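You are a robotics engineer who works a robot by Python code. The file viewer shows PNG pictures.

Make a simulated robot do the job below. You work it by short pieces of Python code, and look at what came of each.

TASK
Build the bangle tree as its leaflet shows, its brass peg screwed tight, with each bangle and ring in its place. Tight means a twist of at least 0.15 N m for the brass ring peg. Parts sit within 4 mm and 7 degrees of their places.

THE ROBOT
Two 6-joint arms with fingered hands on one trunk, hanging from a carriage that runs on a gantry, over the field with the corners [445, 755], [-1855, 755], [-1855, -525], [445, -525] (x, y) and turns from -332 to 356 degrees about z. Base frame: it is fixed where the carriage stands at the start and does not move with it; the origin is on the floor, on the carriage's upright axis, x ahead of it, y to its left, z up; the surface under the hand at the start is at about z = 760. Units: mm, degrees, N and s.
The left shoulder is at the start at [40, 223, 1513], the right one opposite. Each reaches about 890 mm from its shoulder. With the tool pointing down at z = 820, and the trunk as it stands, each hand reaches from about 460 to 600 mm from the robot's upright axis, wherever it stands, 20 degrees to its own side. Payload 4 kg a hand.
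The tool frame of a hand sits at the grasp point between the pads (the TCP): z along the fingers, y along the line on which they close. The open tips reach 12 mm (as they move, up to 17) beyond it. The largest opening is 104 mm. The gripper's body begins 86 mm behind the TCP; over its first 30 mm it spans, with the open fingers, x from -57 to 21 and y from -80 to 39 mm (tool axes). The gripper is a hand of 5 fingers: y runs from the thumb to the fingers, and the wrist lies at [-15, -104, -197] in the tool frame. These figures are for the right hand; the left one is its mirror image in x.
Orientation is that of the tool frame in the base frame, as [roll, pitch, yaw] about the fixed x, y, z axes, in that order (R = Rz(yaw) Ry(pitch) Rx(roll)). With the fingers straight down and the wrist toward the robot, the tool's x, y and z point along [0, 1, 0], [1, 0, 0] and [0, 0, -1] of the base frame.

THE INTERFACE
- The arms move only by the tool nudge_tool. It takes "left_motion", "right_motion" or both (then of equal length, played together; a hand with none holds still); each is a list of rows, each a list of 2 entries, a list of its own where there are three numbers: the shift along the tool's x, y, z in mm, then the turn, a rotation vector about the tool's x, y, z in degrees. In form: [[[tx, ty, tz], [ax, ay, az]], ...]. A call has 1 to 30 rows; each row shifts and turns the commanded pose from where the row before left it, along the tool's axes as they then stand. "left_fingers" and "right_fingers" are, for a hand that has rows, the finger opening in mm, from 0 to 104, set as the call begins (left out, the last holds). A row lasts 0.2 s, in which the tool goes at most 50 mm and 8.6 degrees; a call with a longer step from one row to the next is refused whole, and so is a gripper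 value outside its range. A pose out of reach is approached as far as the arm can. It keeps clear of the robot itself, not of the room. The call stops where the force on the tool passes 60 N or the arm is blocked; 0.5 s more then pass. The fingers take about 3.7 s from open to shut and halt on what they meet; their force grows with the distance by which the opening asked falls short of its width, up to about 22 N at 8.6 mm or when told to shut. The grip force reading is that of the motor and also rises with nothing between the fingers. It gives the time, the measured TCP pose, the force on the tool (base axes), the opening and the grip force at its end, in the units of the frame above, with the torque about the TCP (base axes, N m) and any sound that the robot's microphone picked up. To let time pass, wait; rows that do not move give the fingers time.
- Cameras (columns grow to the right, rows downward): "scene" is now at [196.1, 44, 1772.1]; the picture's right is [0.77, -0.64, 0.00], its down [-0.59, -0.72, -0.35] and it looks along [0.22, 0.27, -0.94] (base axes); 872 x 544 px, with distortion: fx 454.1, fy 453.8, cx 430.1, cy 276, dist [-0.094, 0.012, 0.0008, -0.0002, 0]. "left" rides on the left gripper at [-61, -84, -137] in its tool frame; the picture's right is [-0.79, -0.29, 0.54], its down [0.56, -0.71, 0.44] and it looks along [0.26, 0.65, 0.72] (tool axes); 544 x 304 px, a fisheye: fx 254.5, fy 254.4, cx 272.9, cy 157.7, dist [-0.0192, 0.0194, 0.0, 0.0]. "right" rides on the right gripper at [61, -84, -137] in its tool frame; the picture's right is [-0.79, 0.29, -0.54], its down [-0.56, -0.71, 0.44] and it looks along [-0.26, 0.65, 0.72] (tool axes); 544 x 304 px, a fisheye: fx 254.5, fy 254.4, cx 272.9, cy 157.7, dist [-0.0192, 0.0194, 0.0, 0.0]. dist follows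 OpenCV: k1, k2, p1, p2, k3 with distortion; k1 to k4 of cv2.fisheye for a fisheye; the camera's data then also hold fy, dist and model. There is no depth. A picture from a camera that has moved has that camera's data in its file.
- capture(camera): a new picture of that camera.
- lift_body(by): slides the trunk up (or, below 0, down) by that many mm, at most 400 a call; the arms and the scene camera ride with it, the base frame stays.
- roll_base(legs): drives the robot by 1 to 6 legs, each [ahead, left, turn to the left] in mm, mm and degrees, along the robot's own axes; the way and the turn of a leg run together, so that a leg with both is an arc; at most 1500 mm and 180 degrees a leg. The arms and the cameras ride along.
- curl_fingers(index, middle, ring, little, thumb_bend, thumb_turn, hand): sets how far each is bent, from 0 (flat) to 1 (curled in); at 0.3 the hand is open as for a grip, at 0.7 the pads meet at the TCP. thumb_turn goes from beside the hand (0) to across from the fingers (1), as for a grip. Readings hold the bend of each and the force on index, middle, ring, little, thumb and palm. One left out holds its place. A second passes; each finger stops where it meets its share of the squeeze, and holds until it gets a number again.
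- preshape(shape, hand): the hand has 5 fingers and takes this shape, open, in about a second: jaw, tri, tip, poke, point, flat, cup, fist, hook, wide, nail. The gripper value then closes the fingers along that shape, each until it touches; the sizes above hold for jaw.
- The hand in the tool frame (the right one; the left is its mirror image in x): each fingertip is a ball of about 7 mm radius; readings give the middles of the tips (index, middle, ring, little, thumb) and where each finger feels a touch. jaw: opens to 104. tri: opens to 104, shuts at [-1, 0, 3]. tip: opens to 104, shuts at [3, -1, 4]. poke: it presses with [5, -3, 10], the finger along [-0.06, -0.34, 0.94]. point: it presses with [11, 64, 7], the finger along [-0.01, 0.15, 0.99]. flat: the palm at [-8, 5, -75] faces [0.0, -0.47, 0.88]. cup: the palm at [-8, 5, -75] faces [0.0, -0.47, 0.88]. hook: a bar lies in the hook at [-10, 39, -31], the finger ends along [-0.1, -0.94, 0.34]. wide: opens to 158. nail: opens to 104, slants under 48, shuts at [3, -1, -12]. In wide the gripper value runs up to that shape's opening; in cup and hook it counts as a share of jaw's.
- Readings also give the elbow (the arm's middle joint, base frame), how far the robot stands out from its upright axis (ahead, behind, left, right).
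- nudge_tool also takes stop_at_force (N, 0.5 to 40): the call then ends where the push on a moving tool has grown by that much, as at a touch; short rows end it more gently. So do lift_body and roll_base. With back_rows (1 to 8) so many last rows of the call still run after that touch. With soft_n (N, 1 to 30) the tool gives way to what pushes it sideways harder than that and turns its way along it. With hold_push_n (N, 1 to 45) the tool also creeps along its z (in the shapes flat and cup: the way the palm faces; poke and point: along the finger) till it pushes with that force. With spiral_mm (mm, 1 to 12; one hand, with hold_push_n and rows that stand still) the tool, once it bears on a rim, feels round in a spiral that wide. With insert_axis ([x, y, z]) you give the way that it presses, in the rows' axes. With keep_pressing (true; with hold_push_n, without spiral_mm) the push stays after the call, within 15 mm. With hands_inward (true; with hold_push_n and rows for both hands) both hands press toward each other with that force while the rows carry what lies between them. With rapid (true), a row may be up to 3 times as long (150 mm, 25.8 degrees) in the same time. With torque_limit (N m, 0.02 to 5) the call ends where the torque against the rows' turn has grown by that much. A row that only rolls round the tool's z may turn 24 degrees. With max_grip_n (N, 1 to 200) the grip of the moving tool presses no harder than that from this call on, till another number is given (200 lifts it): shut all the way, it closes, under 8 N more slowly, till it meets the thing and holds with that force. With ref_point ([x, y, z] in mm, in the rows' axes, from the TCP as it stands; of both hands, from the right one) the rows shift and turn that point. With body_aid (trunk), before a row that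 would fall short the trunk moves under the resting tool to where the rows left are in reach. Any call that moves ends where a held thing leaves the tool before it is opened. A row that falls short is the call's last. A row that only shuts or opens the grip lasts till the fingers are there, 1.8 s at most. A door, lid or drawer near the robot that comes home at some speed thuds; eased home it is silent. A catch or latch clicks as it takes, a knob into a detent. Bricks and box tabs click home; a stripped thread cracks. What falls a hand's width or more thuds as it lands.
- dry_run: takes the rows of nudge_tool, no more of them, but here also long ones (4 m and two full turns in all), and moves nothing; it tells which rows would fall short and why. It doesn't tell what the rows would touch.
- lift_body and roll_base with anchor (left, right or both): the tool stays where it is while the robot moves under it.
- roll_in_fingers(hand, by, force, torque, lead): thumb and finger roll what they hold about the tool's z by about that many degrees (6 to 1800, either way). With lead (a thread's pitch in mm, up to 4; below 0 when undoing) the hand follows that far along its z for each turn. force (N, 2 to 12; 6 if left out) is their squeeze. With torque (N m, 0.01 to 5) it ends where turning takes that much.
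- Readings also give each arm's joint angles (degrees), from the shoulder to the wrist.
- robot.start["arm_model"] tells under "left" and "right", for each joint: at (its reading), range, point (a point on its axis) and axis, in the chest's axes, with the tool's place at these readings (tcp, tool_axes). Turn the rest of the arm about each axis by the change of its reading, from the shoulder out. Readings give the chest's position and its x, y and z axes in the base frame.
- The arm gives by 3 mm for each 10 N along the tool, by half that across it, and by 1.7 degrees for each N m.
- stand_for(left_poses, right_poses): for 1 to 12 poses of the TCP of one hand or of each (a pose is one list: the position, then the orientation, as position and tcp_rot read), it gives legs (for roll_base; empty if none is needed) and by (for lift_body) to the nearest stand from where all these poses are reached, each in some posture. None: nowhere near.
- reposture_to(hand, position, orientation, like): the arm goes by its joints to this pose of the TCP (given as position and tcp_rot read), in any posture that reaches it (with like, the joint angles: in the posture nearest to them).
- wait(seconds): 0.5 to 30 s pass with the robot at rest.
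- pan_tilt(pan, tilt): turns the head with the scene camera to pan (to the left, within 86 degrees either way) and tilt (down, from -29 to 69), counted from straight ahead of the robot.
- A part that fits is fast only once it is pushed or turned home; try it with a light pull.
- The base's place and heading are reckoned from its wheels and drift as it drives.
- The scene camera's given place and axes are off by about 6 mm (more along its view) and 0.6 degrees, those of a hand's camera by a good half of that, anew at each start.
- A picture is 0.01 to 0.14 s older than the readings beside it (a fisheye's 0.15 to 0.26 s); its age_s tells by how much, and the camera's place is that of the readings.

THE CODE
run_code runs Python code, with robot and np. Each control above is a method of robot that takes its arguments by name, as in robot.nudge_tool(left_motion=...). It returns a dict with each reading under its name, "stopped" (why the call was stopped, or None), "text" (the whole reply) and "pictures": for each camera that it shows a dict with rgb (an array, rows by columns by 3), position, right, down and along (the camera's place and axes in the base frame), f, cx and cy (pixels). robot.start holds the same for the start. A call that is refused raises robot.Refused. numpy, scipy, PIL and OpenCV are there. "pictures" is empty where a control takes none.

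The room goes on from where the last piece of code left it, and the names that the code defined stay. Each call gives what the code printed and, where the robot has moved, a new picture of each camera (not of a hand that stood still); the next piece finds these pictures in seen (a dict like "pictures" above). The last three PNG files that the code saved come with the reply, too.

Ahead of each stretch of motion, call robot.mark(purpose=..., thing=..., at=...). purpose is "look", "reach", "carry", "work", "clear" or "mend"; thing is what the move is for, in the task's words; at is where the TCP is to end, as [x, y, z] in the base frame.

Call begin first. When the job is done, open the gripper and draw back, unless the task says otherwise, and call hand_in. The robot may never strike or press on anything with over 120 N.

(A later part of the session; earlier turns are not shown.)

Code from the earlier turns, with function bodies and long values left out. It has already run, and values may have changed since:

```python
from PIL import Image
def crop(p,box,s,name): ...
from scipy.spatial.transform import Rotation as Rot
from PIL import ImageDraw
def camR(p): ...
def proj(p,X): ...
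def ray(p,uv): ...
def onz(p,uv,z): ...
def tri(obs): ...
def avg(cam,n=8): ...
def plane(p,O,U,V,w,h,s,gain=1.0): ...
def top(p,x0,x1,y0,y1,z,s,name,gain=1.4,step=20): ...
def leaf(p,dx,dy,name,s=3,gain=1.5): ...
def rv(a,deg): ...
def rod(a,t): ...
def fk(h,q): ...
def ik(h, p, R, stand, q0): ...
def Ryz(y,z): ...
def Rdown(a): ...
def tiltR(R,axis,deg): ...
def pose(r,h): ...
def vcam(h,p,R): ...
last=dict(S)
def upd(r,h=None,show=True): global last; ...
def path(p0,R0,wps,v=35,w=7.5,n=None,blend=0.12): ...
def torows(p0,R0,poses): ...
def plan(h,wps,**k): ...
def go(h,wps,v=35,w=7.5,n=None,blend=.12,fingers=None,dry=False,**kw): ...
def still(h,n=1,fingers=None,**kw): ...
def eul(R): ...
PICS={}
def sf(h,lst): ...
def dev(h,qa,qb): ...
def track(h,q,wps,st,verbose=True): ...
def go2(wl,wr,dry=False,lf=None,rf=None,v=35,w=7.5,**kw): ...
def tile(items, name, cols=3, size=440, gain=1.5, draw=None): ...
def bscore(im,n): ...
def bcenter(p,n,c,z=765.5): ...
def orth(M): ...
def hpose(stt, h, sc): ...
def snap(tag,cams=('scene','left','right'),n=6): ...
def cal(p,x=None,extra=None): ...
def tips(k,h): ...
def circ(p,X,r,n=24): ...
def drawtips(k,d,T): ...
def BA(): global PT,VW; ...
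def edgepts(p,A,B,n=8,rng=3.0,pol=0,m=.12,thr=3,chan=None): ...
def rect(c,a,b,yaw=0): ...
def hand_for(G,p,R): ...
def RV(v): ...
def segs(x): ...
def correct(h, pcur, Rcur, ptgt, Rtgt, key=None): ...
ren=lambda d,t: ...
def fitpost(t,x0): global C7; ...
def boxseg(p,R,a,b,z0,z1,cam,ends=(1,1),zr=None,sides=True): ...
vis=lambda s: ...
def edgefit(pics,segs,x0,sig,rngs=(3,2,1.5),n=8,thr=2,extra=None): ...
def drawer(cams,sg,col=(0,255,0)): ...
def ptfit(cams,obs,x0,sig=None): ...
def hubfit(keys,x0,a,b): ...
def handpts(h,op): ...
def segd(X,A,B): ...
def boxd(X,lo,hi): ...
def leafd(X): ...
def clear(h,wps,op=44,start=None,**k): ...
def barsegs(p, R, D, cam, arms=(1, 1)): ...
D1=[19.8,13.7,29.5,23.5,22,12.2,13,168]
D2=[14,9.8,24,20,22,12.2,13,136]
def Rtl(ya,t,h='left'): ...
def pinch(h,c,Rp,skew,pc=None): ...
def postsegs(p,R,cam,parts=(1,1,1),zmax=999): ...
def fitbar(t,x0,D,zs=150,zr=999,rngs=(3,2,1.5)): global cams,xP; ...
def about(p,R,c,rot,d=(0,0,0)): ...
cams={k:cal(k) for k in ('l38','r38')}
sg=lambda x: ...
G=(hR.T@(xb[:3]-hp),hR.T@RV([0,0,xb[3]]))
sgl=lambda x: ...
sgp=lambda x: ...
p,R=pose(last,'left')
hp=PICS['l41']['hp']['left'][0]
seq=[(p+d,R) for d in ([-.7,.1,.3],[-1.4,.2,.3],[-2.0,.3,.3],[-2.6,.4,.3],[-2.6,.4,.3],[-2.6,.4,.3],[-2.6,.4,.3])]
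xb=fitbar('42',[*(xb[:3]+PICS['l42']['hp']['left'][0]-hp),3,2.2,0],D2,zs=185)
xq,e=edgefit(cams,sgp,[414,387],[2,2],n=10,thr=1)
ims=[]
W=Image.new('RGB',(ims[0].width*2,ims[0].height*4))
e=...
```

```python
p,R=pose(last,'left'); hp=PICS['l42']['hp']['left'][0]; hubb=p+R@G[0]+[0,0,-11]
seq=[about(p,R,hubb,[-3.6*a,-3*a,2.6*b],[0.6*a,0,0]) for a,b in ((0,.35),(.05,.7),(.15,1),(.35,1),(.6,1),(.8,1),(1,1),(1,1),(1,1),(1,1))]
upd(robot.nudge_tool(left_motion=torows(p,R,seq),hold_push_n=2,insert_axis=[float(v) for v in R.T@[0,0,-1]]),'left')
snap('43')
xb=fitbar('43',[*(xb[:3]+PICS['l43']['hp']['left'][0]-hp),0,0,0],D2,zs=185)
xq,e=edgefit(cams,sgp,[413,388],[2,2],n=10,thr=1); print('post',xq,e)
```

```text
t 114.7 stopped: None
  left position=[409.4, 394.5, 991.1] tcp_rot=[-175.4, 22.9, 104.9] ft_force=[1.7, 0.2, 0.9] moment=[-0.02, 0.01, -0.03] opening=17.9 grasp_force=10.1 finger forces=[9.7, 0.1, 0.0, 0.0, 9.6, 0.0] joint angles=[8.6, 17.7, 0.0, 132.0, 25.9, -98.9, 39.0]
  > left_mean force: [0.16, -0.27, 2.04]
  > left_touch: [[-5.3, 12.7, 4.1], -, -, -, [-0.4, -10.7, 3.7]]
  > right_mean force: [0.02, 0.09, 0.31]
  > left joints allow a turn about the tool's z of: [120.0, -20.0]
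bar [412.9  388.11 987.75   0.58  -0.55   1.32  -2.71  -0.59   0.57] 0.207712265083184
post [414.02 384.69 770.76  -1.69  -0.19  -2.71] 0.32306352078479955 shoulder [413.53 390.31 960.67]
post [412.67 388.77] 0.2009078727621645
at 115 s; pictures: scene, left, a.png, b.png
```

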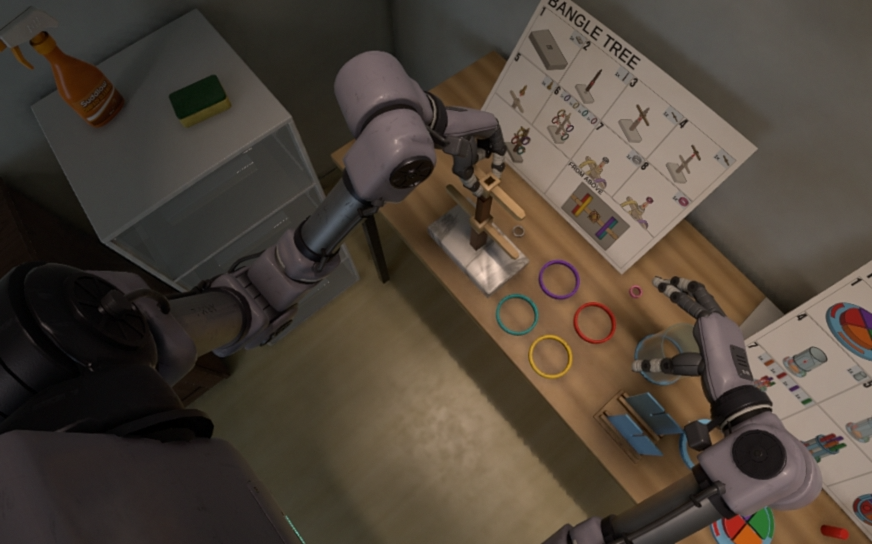

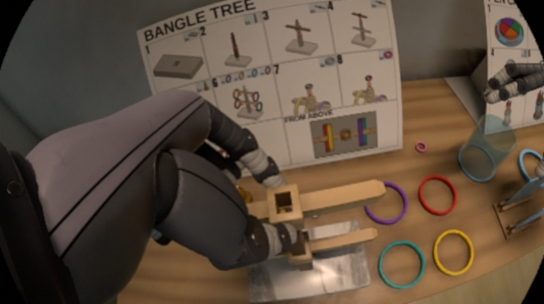

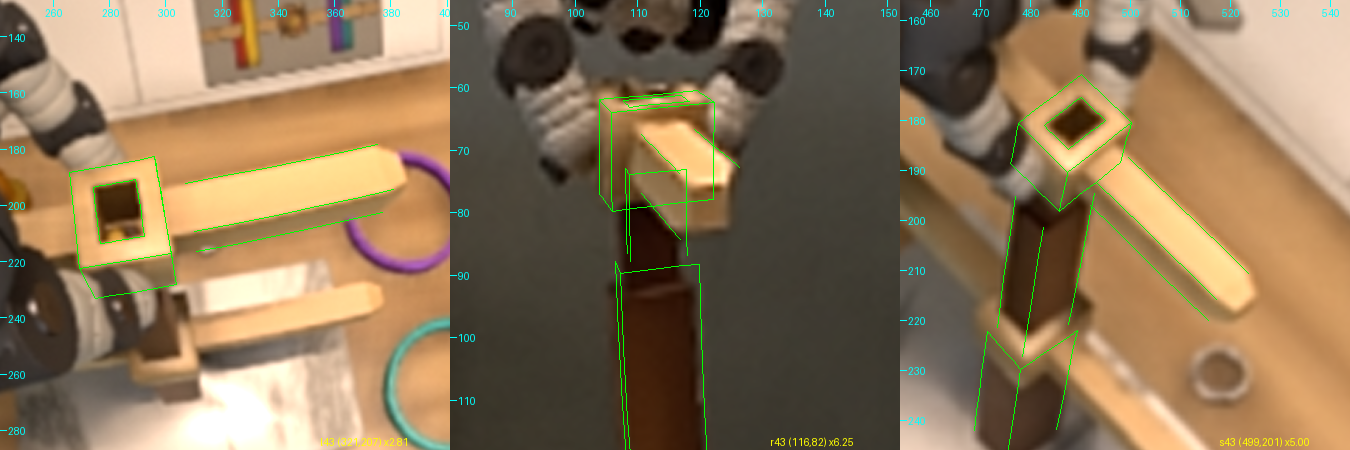

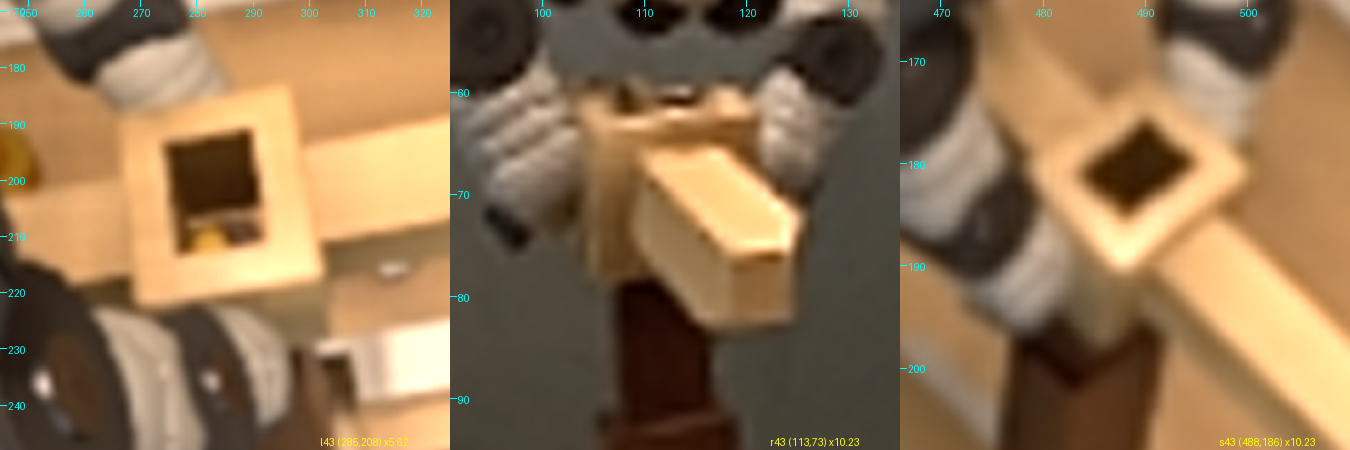

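```python
def showstud(t,xb,offs=((0,0),),h=0):
    k='l'+t; c=cal(k); p=xb[:3]+xb[6:9]; R=RV(xb[3:6]); a=np.linspace(0,2*np.pi,30)
    def dr(k,d,T):
        for z,col in ((11,(0,255,0)),(-11,(0,255,255))):
            for A,B in rect([0,0,z],14,9.8): d.line([tuple(x) for x in T(proj(c,[p+R@A,p+R@B]))],fill=col)
        for o in offs:
            X=np.c_[o[0]+3*np.cos(a),o[1]+3*np.sin(a),np.full(30,-11+10.5-h)]; d.line([tuple(x) for x in T(proj(c,X@R.T+p))],fill=(255,0,0))
    u=proj(c,p+R@[0,0,5])[0]
    tile([(k,*u,16)],'a.png',cols=1,size=640,draw=dr,gain=2.5); tile([(k,*u,16),('r'+t,113,80,14)],'b.png',cols=2,size=640,gain=3)
    print('px per mm',proj(c,p+R@[1,0,0])-proj(c,p),proj(c,p+R@[0,1,0])-proj(c,p))
showstud('43',xb)
```

```text
px per mm [[-0.2  -1.36]] [[-1.49  0.26]]
at 115 s; pictures: a.png, b.png
```

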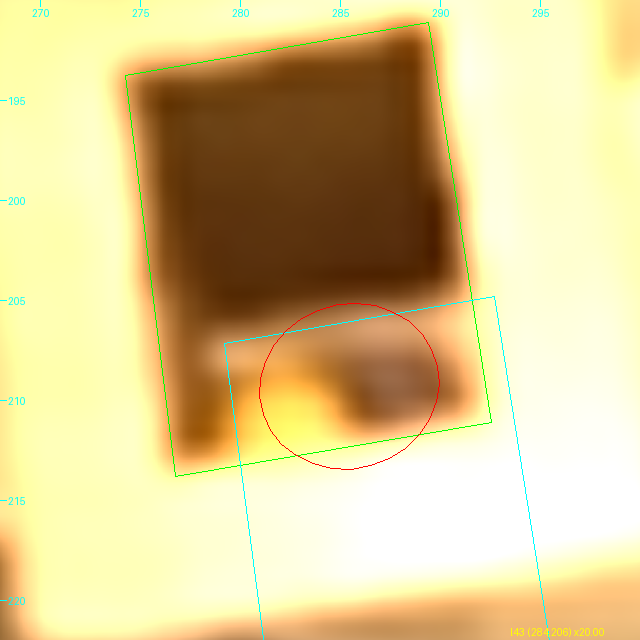

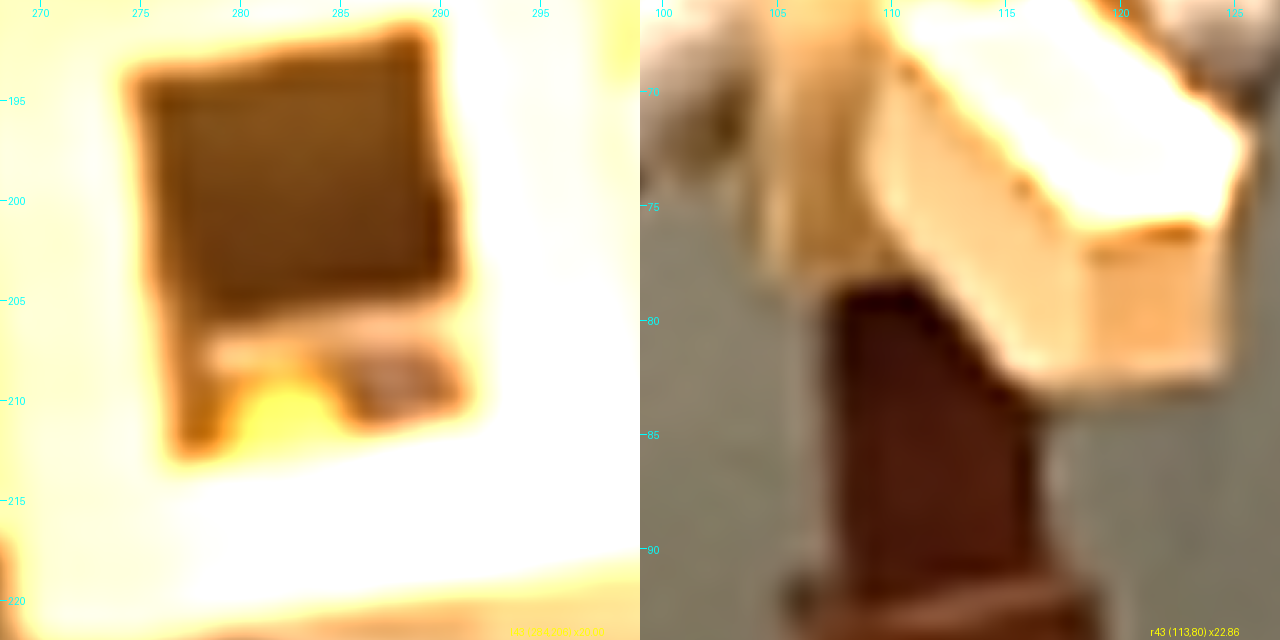

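```python
p,R=pose(last,'left'); hp=PICS['l43']['hp']['left'][0]; hubb=p+R@G[0]+[0,0,-11]
seq=[about(p,R,hubb,[2.2*a,2.2*a,-.5*a],[-2.4*b,3.8*b,0.3]) for a,b in ((.4,.1),(.8,.25),(1,.45),(1,.65),(1,.85),(1,1),(1,1),(1,1),(1,1),(1,1))]
upd(robot.nudge_tool(left_motion=torows(p,R,seq),hold_push_n=1.5,insert_axis=[float(v) for v in R.T@[0,0,-1]]),'left')
snap('44')
xb=fitbar('44',[*(xb[:3]+PICS['l44']['hp']['left'][0]-hp),2.8,1.7,.8],D2,zs=185)
xq,e=edgefit(cams,sgp,[412,390],[2,2],n=10,thr=1); print('post',xq,e)
```

```text
t 117.1 stopped: None
  left position=[406.5, 398.3, 992.9] tcp_rot=[-173.6, 20.5, 105.3] ft_force=[-0.4, -0.2, 0.3] moment=[0.04, 0.01, -0.03] opening=17.9 grasp_force=10.5 finger forces=[9.6, 0.0, 0.0, 0.0, 9.6, 0.0] joint angles=[10.8, 16.3, 0.0, 131.1, 24.4, -103.4, 37.0]
  > left_mean force: [0.09, -0.16, 1.36]
  > left_touch: [[-6.4, 12.9, 5.0], -, -, -, [-1.1, -11.6, 2.9]]
  > right_mean force: [0.32, -0.23, -0.07]
  > left joints allow a turn about the tool's z of: [120.0, -20.0]
bar [410.8  391.53 987.97   2.36   2.29   1.34  -0.57  -0.13   0.25] 0.24427423209458102
post [414.04 389.84 768.5    2.26   1.32  -0.65] 0.4875183765351079 shoulder [418.39 382.32 958.3 ]
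post [410.67 391.06] 0.3416226592424663
at 117 s; pictures: scene, left, a.png, b.png
```

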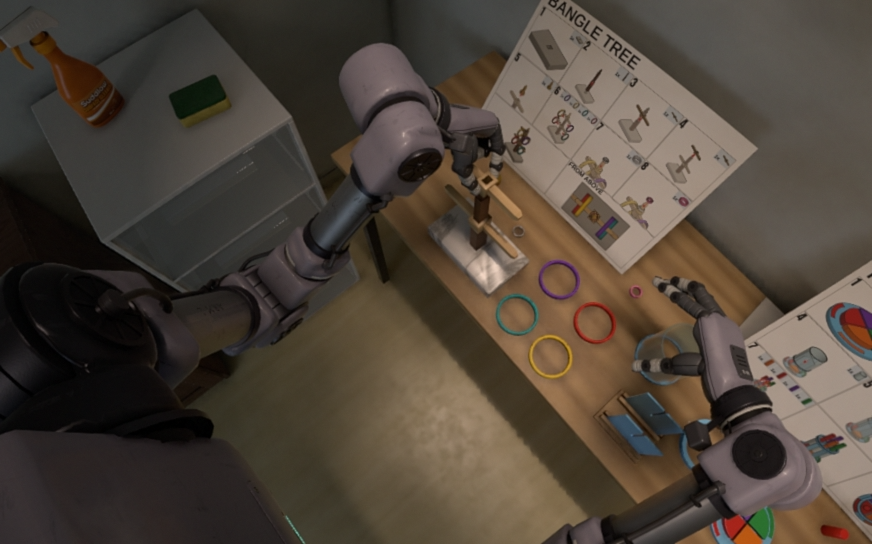

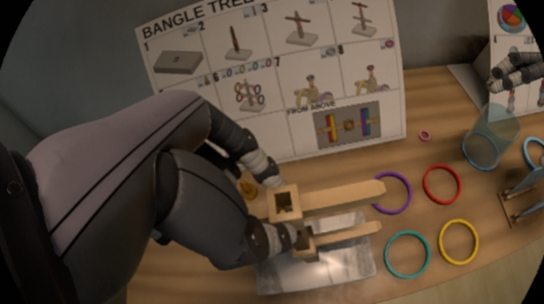

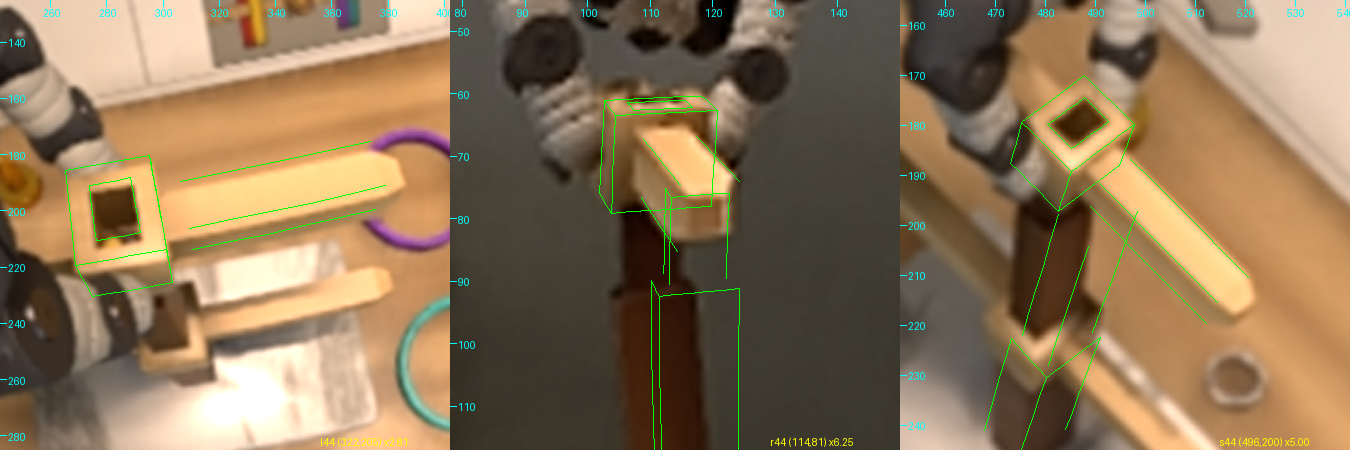

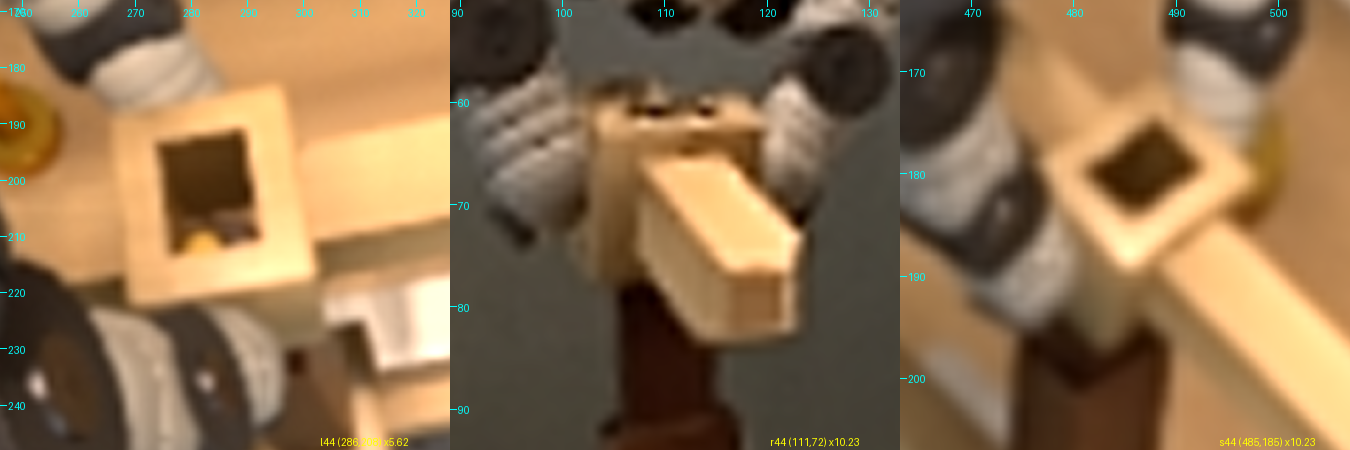

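```python
p,R=pose(last,'left'); hp=PICS['l44']['hp']['left'][0]
pt,Rt=correct('left',xb[:3],RV(xb[3:6]),[415.6,385.8,990.3],RV([0,0,0]),'l44')
robot.mark(purpose='mend',thing='short bar, line it up over the post again',at=[float(v) for v in pt])
go('left',[(p+[0,0,3],None),(pt+[0,0,.8],Rt)],v=4,w=2)
def fitbar2(t,x0,D,rngs=(2,1.5,1.2)):
    global cams
    cams={c+t:cal(c+t) for c in 'lrs'}; k='l'+t
    hp,hR=PICS[k]['hp']['left']; pl=hp+hR@GL[0]; Rl=hR@GL[1]
    x0=[*x0[:3],*np.degrees(Rot.from_matrix(Rl).as_rotvec()),*(pl-x0[:3])]
    sgb=lambda x:{k:barsegs(x[:3]+(x[6:9] if k[0]=='l' else 0),RV(x[3:6]),D,cams[k]['position'],(1,0)) for k in cams}
    xb,e=edgefit(cams,sgb,x0,[3,3,3,3,3,3,1,1,1],n=8,thr=1,rngs=rngs); print('bar',xb,e)
    c=xb[:3]+[0,-25,-12]
    tile([(k,*proj(cams[k],c)[0],{'l':80,'r':36,'s':45}[k[0]]) for k in cams],'c.png',cols=3,size=450,draw=drawer(cams,sgb(xb)),gain=1.6)
    return xb
hp3,hR3=PICS['l43']['hp']['left']; GL=(hR3.T@(np.array([412.9-2.71,388.11-.59,987.75+.57])-hp3),hR3.T@RV([.58,-.55,1.32]))
snap('45')
xb=fitbar2('45',xb[:3]+PICS['l45']['hp']['left'][0]-hp,D2)
xq,e=edgefit(cams,sgp,[416,385.5],[2,2],n=10,thr=1); print('post',xq,e)
showstud('45',xb,h=xb[2]-987.7)
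```

```text
t 118.3 stopped: None
  left position=[412.2, 390.8, 995.6] tcp_rot=[-175.5, 23.0, 103.0] ft_force=[-0.3, -0.3, -0.7] moment=[0.01, -0.01, -0.01] opening=18.1 grasp_force=10.0 finger forces=[9.7, 0.0, 0.0, 0.1, 9.6, 0.0] joint angles=[9.7, 17.9, 0.0, 131.5, 27.5, -99.3, 37.9]
  > left_touch: [[-5.5, 13.6, 4.3], -, -, -, [-0.8, -11.4, 3.2]]
  > left joints allow a turn about the tool's z of: [120.0, -20.0]
bar [415.92 385.29 990.94   0.07  -0.62   0.06  -3.07  -0.94   1.6 ] 0.21562606531892373
post [417.49 384.91] 0.09716163667794366
px per mm [[-0.21 -1.36]] [[-1.49  0.27]]
at 118 s; pictures: scene, left, c.png, a.png, b.png
```

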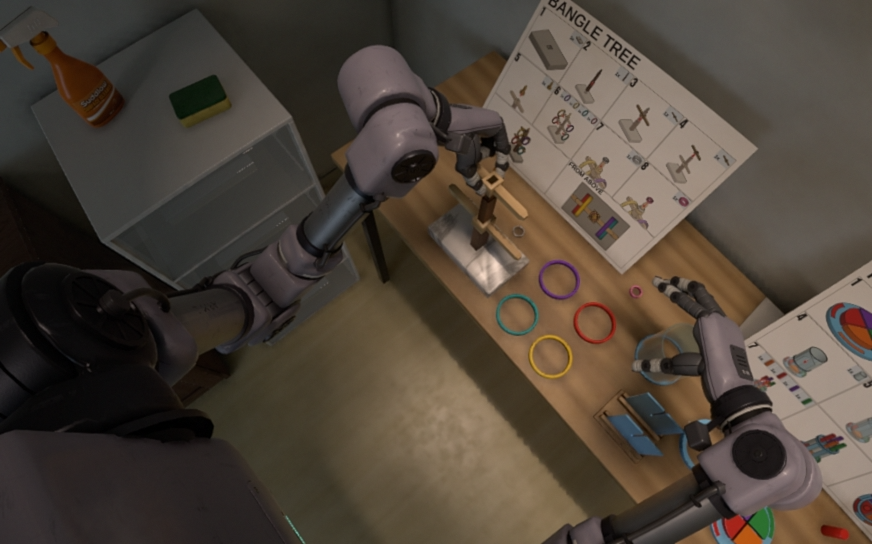

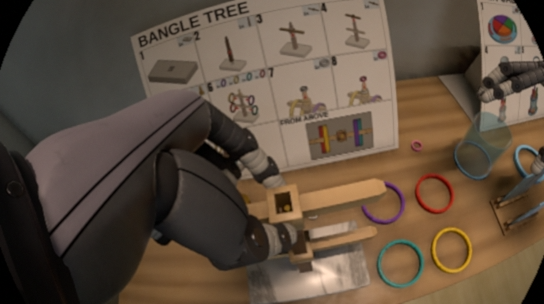

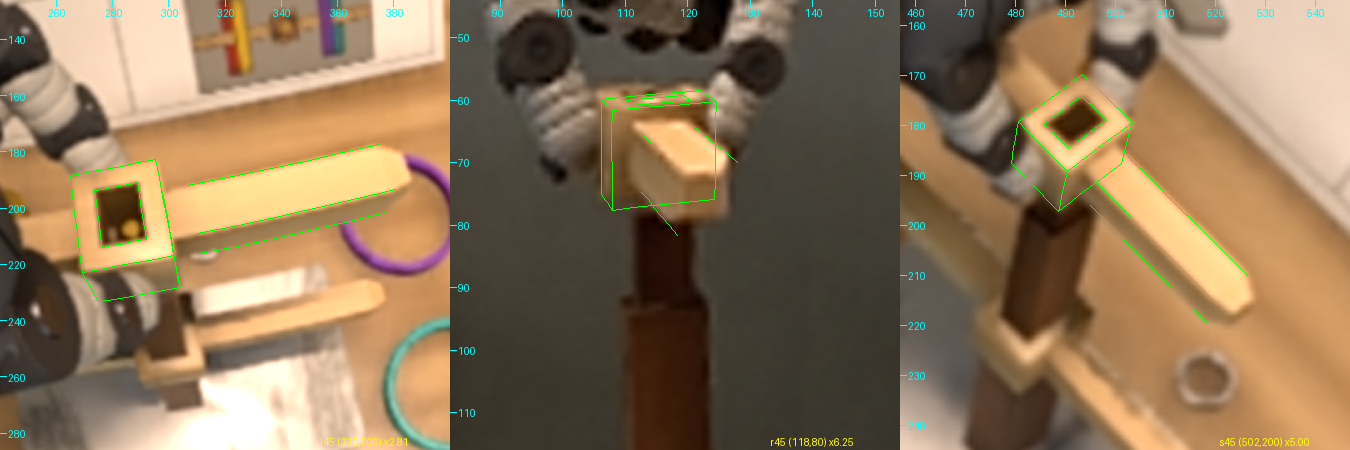

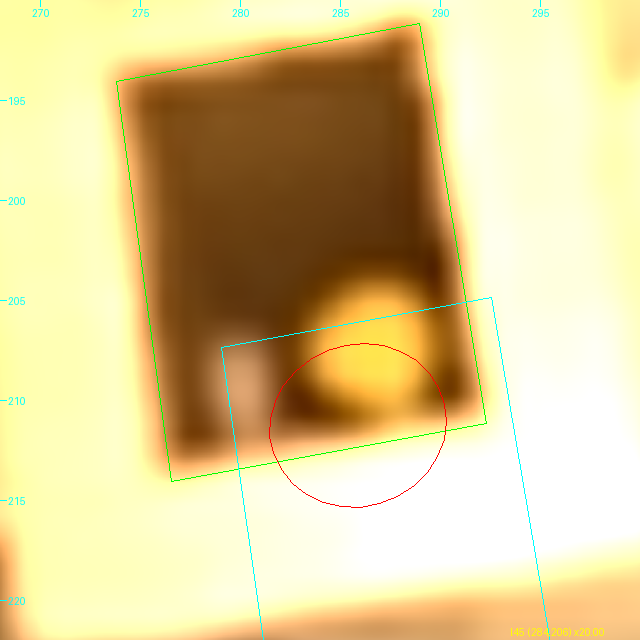

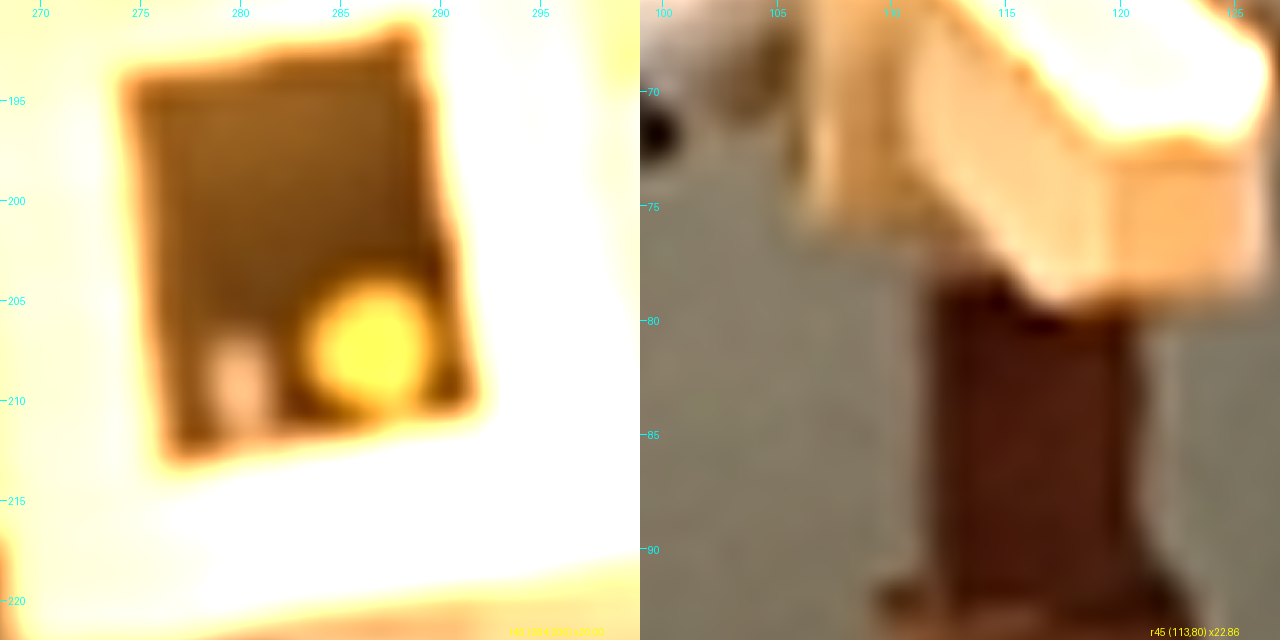

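```python
p,R=pose(last,'left'); hp=PICS['l45']['hp']['left'][0]
go('left',[(p+[2.1,-.75,-1.2],None)],v=4)
snap('46')
xb=fitbar2('46',xb[:3]+[2.1,-.75,-1.2],D2)
xq,e=edgefit(cams,sgp,[417,385],[2,2],n=10,thr=1); print('post',xq,e)
showstud('46',xb,h=xb[2]-987.7)
```

```text
t 118.9 stopped: None
  left position=[413.3, 391.3, 994.5] tcp_rot=[-175.5, 23.0, 103.1] ft_force=[-0.2, -0.3, 0.1] moment=[0.01, 0.02, 0.01] opening=18.1 grasp_force=10.7 finger forces=[9.6, 0.0, 0.1, 0.1, 9.7, 0.1] joint angles=[9.8, 17.6, 0.0, 131.0, 27.2, -98.9, 37.5]
  > left_touch: [[-6.7, 12.5, 4.3], -, -, -, [-0.4, -10.9, 2.5]]
  > left joints allow a turn about the tool's z of: [120.0, -20.0]
bar [417.01 384.86 989.89  -0.13  -0.47   0.02  -2.62  -0.31   1.55] 0.21101561660236964
post [416.95 384.93] 0.10042256844898156
px per mm [[-0.21 -1.36]] [[-1.49  0.27]]
at 119 s; pictures: scene, c.png, a.png, b.png
```

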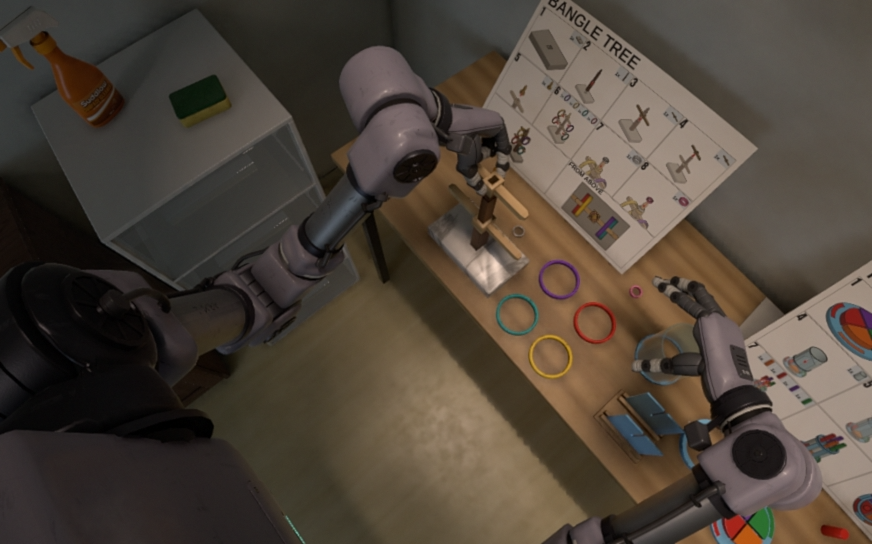

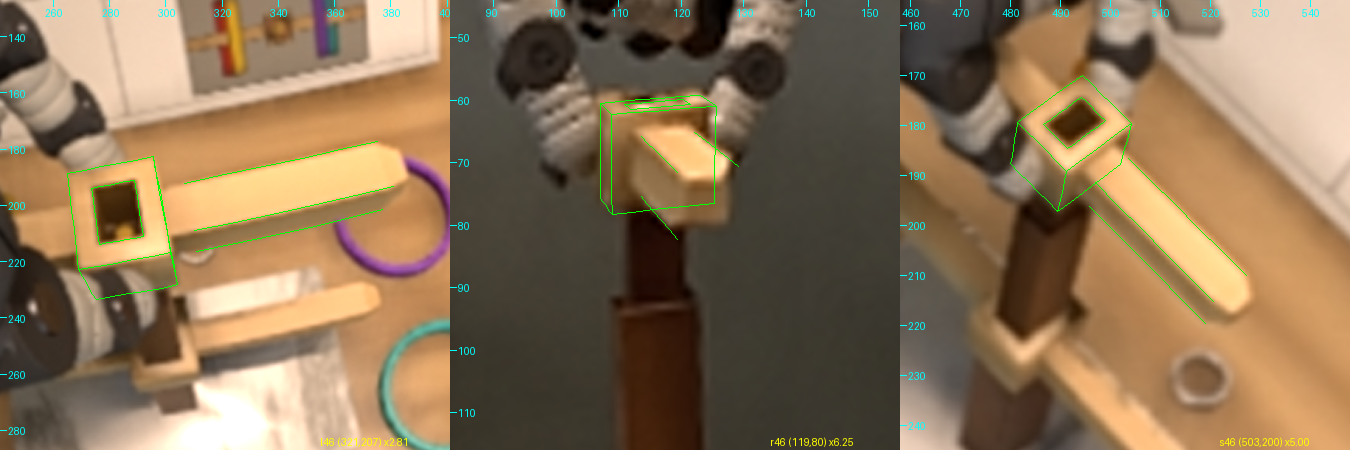

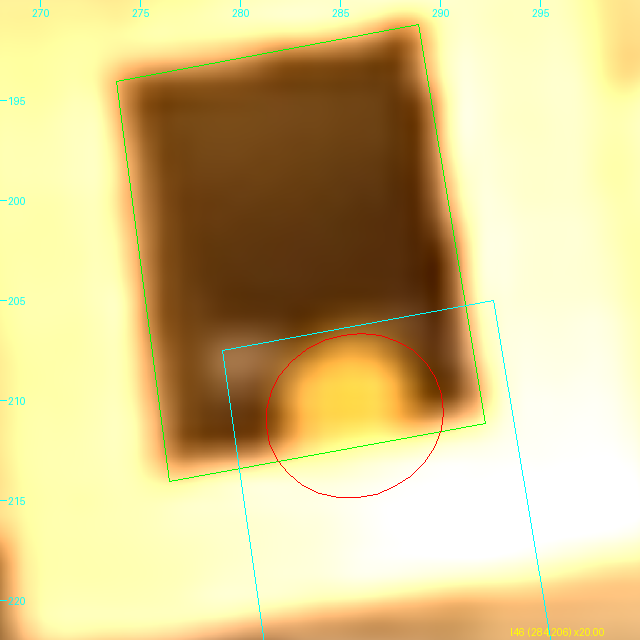

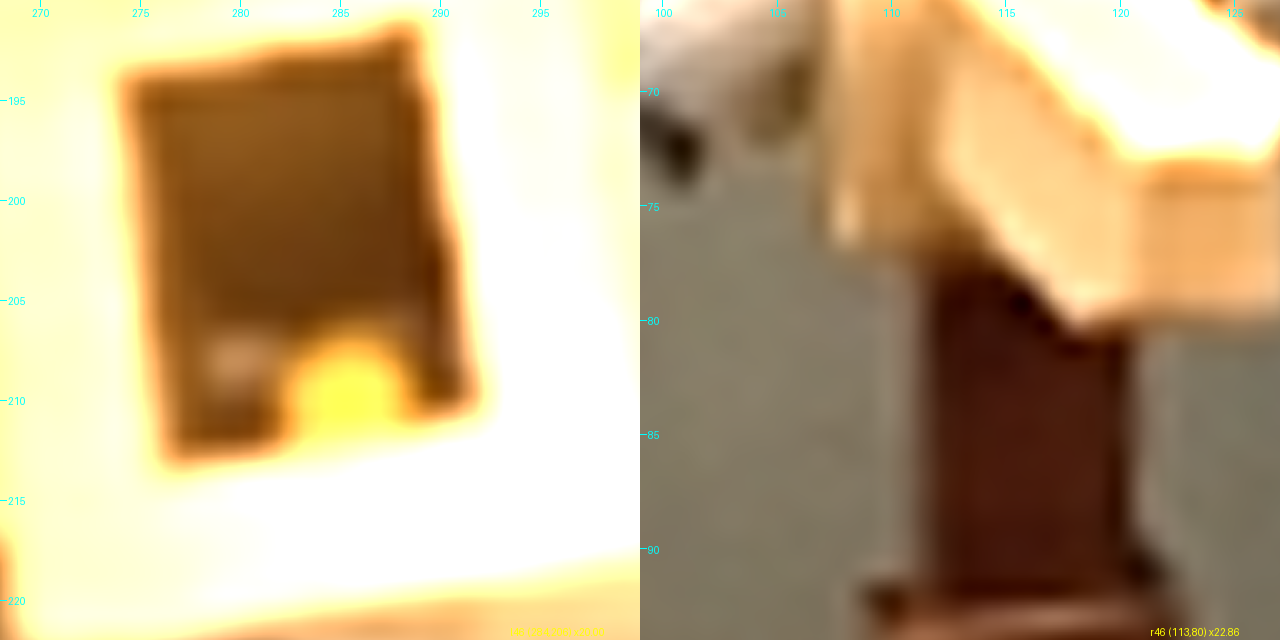

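```python
p,R=pose(last,'left'); hp=PICS['l46']['hp']['left'][0]
robot.mark(purpose='carry',thing='short bar onto the top of the post',at=[float(v) for v in p-[0,0,24]])
rows=torows(p,R,[(p-[0,0,d],R) for d in (1,2.2,3.5,5,7,10,14,18,22,25,28)])
upd(robot.nudge_tool(left_motion=rows,stop_at_force=3),'left')
snap('47')
xb=fitbar2('47',xb[:3]+PICS['l47']['hp']['left'][0]-hp,D2)
showstud('47',xb,h=xb[2]-987.7)
```

```text
t 121.8 stopped: stopped in row 11 (left hand): the force on the tool changed by as much as was asked; the commanded pose now lies on the row's line, as far along as the tool got
  left position=[413.4, 392.6, 968.5] tcp_rot=[-175.5, 23.0, 103.1] ft_force=[0.1, -1.0, 1.1] moment=[0.02, 0.01, -0.06] opening=17.9 grasp_force=9.8 finger forces=[10.3, 0.0, 0.1, 0.0, 10.3, 0.0] joint angles=[7.1, 16.7, 0.0, 129.0, 25.8, -94.8, 35.5]
  > left_touch: [[-6.5, 13.7, 3.5], -, -, -, [-1.7, -10.5, 2.7]]
  > left joints allow a turn about the tool's z of: [120.0, -40.0]
  > stopped in row 11 (left hand): the force on the tool changed by as much as was asked; the commanded pose now lies on the row's line, as far along as the tool got
bar [417.58 385.7  965.31  -0.13  -1.4   -0.04  -3.    -0.53   1.65] 0.20438532883096
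px per mm [[-0.21 -1.37]] [[-1.49  0.27]]
at 122 s; pictures: scene, left, c.png, a.png, b.png
```

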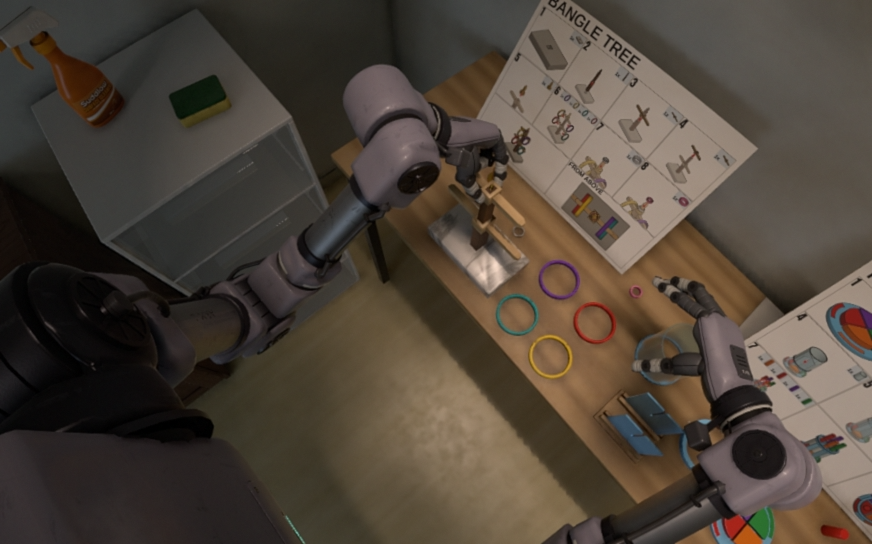

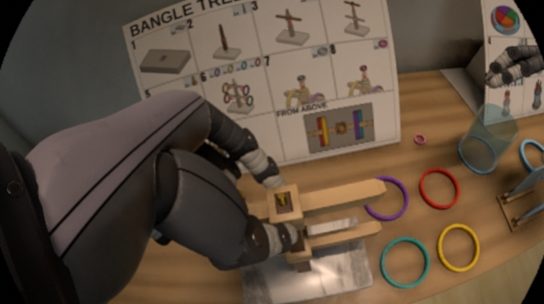

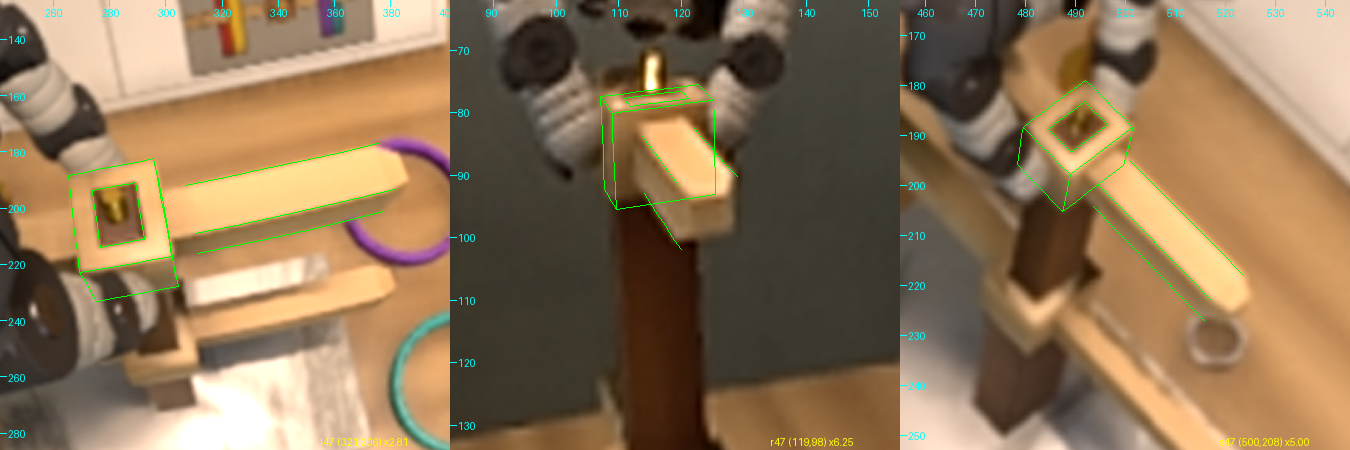

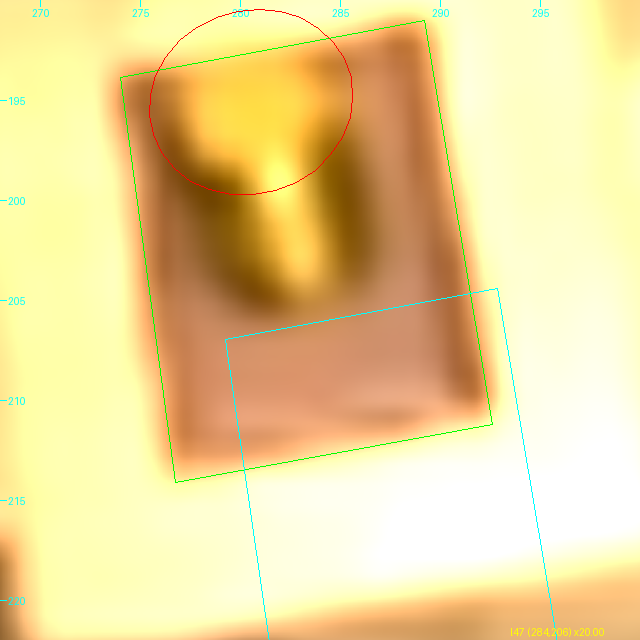

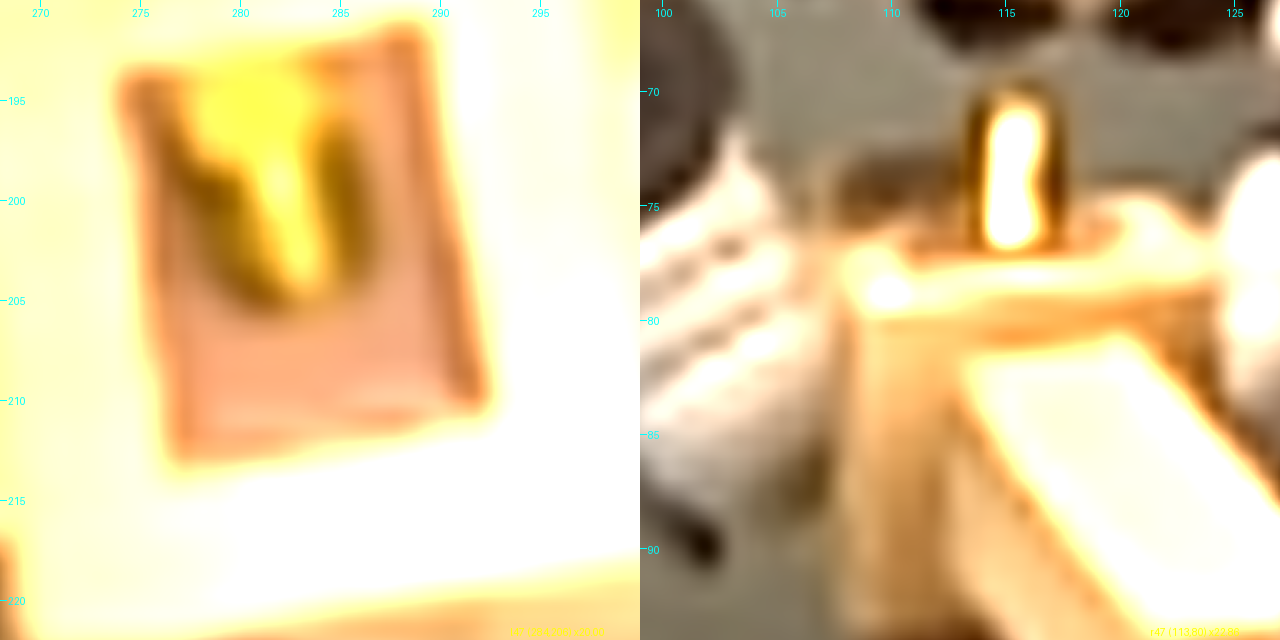

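```python
def side(p,c,w,z0,z1,s,name=None,gain=2,step=10):
    # view on the vertical plane through c that faces the camera
    v=np.array(c,float)[:2]-p['position'][:2]; v/=np.linalg.norm(v); U=np.array([v[1],-v[0],0])
    im=Image.fromarray(plane(p,np.array([c[0],c[1],z1])-U*w,U,[0,0,-1],2*w,z1-z0,s,gain)); d=ImageDraw.Draw(im)
    for z in range(int(np.ceil(z0/step))*step,int(z1),step):
        d.text((0,(z1-z)*s-5),str(z),fill=(0,255,255))
        for a in range(-int(w//step)*step,int(w)+1,step): u=(a+w)*s; y=(z1-z)*s; d.line((u-3,y,u+3,y),fill=(0,255,255)); d.line((u,y-3,u,y+3),fill=(0,255,255))
    d.text((40,2),'right=%.2f,%.2f'%tuple(U[:2]),fill=(255,255,0))
    if name: im.save(name)
    return im
def hcat(ims,name):
    W=Image.new('RGB',(sum(i.width for i in ims),max(i.height for i in ims))); x=0
    for i in ims: W.paste(i,(x,0)); x+=i.width
    W.save(name)
PEG=np.array([540,478.])
hcat([side(cal(k,extra=VW.get(k)),PEG,24,745,825,7) for k in ('r23','l15','l1','s23')],'a.png')
crop(PICS['r1'],(0,0,140,170),7,'b.png')
```

```text
at 122 s; pictures: a.png, b.png
```

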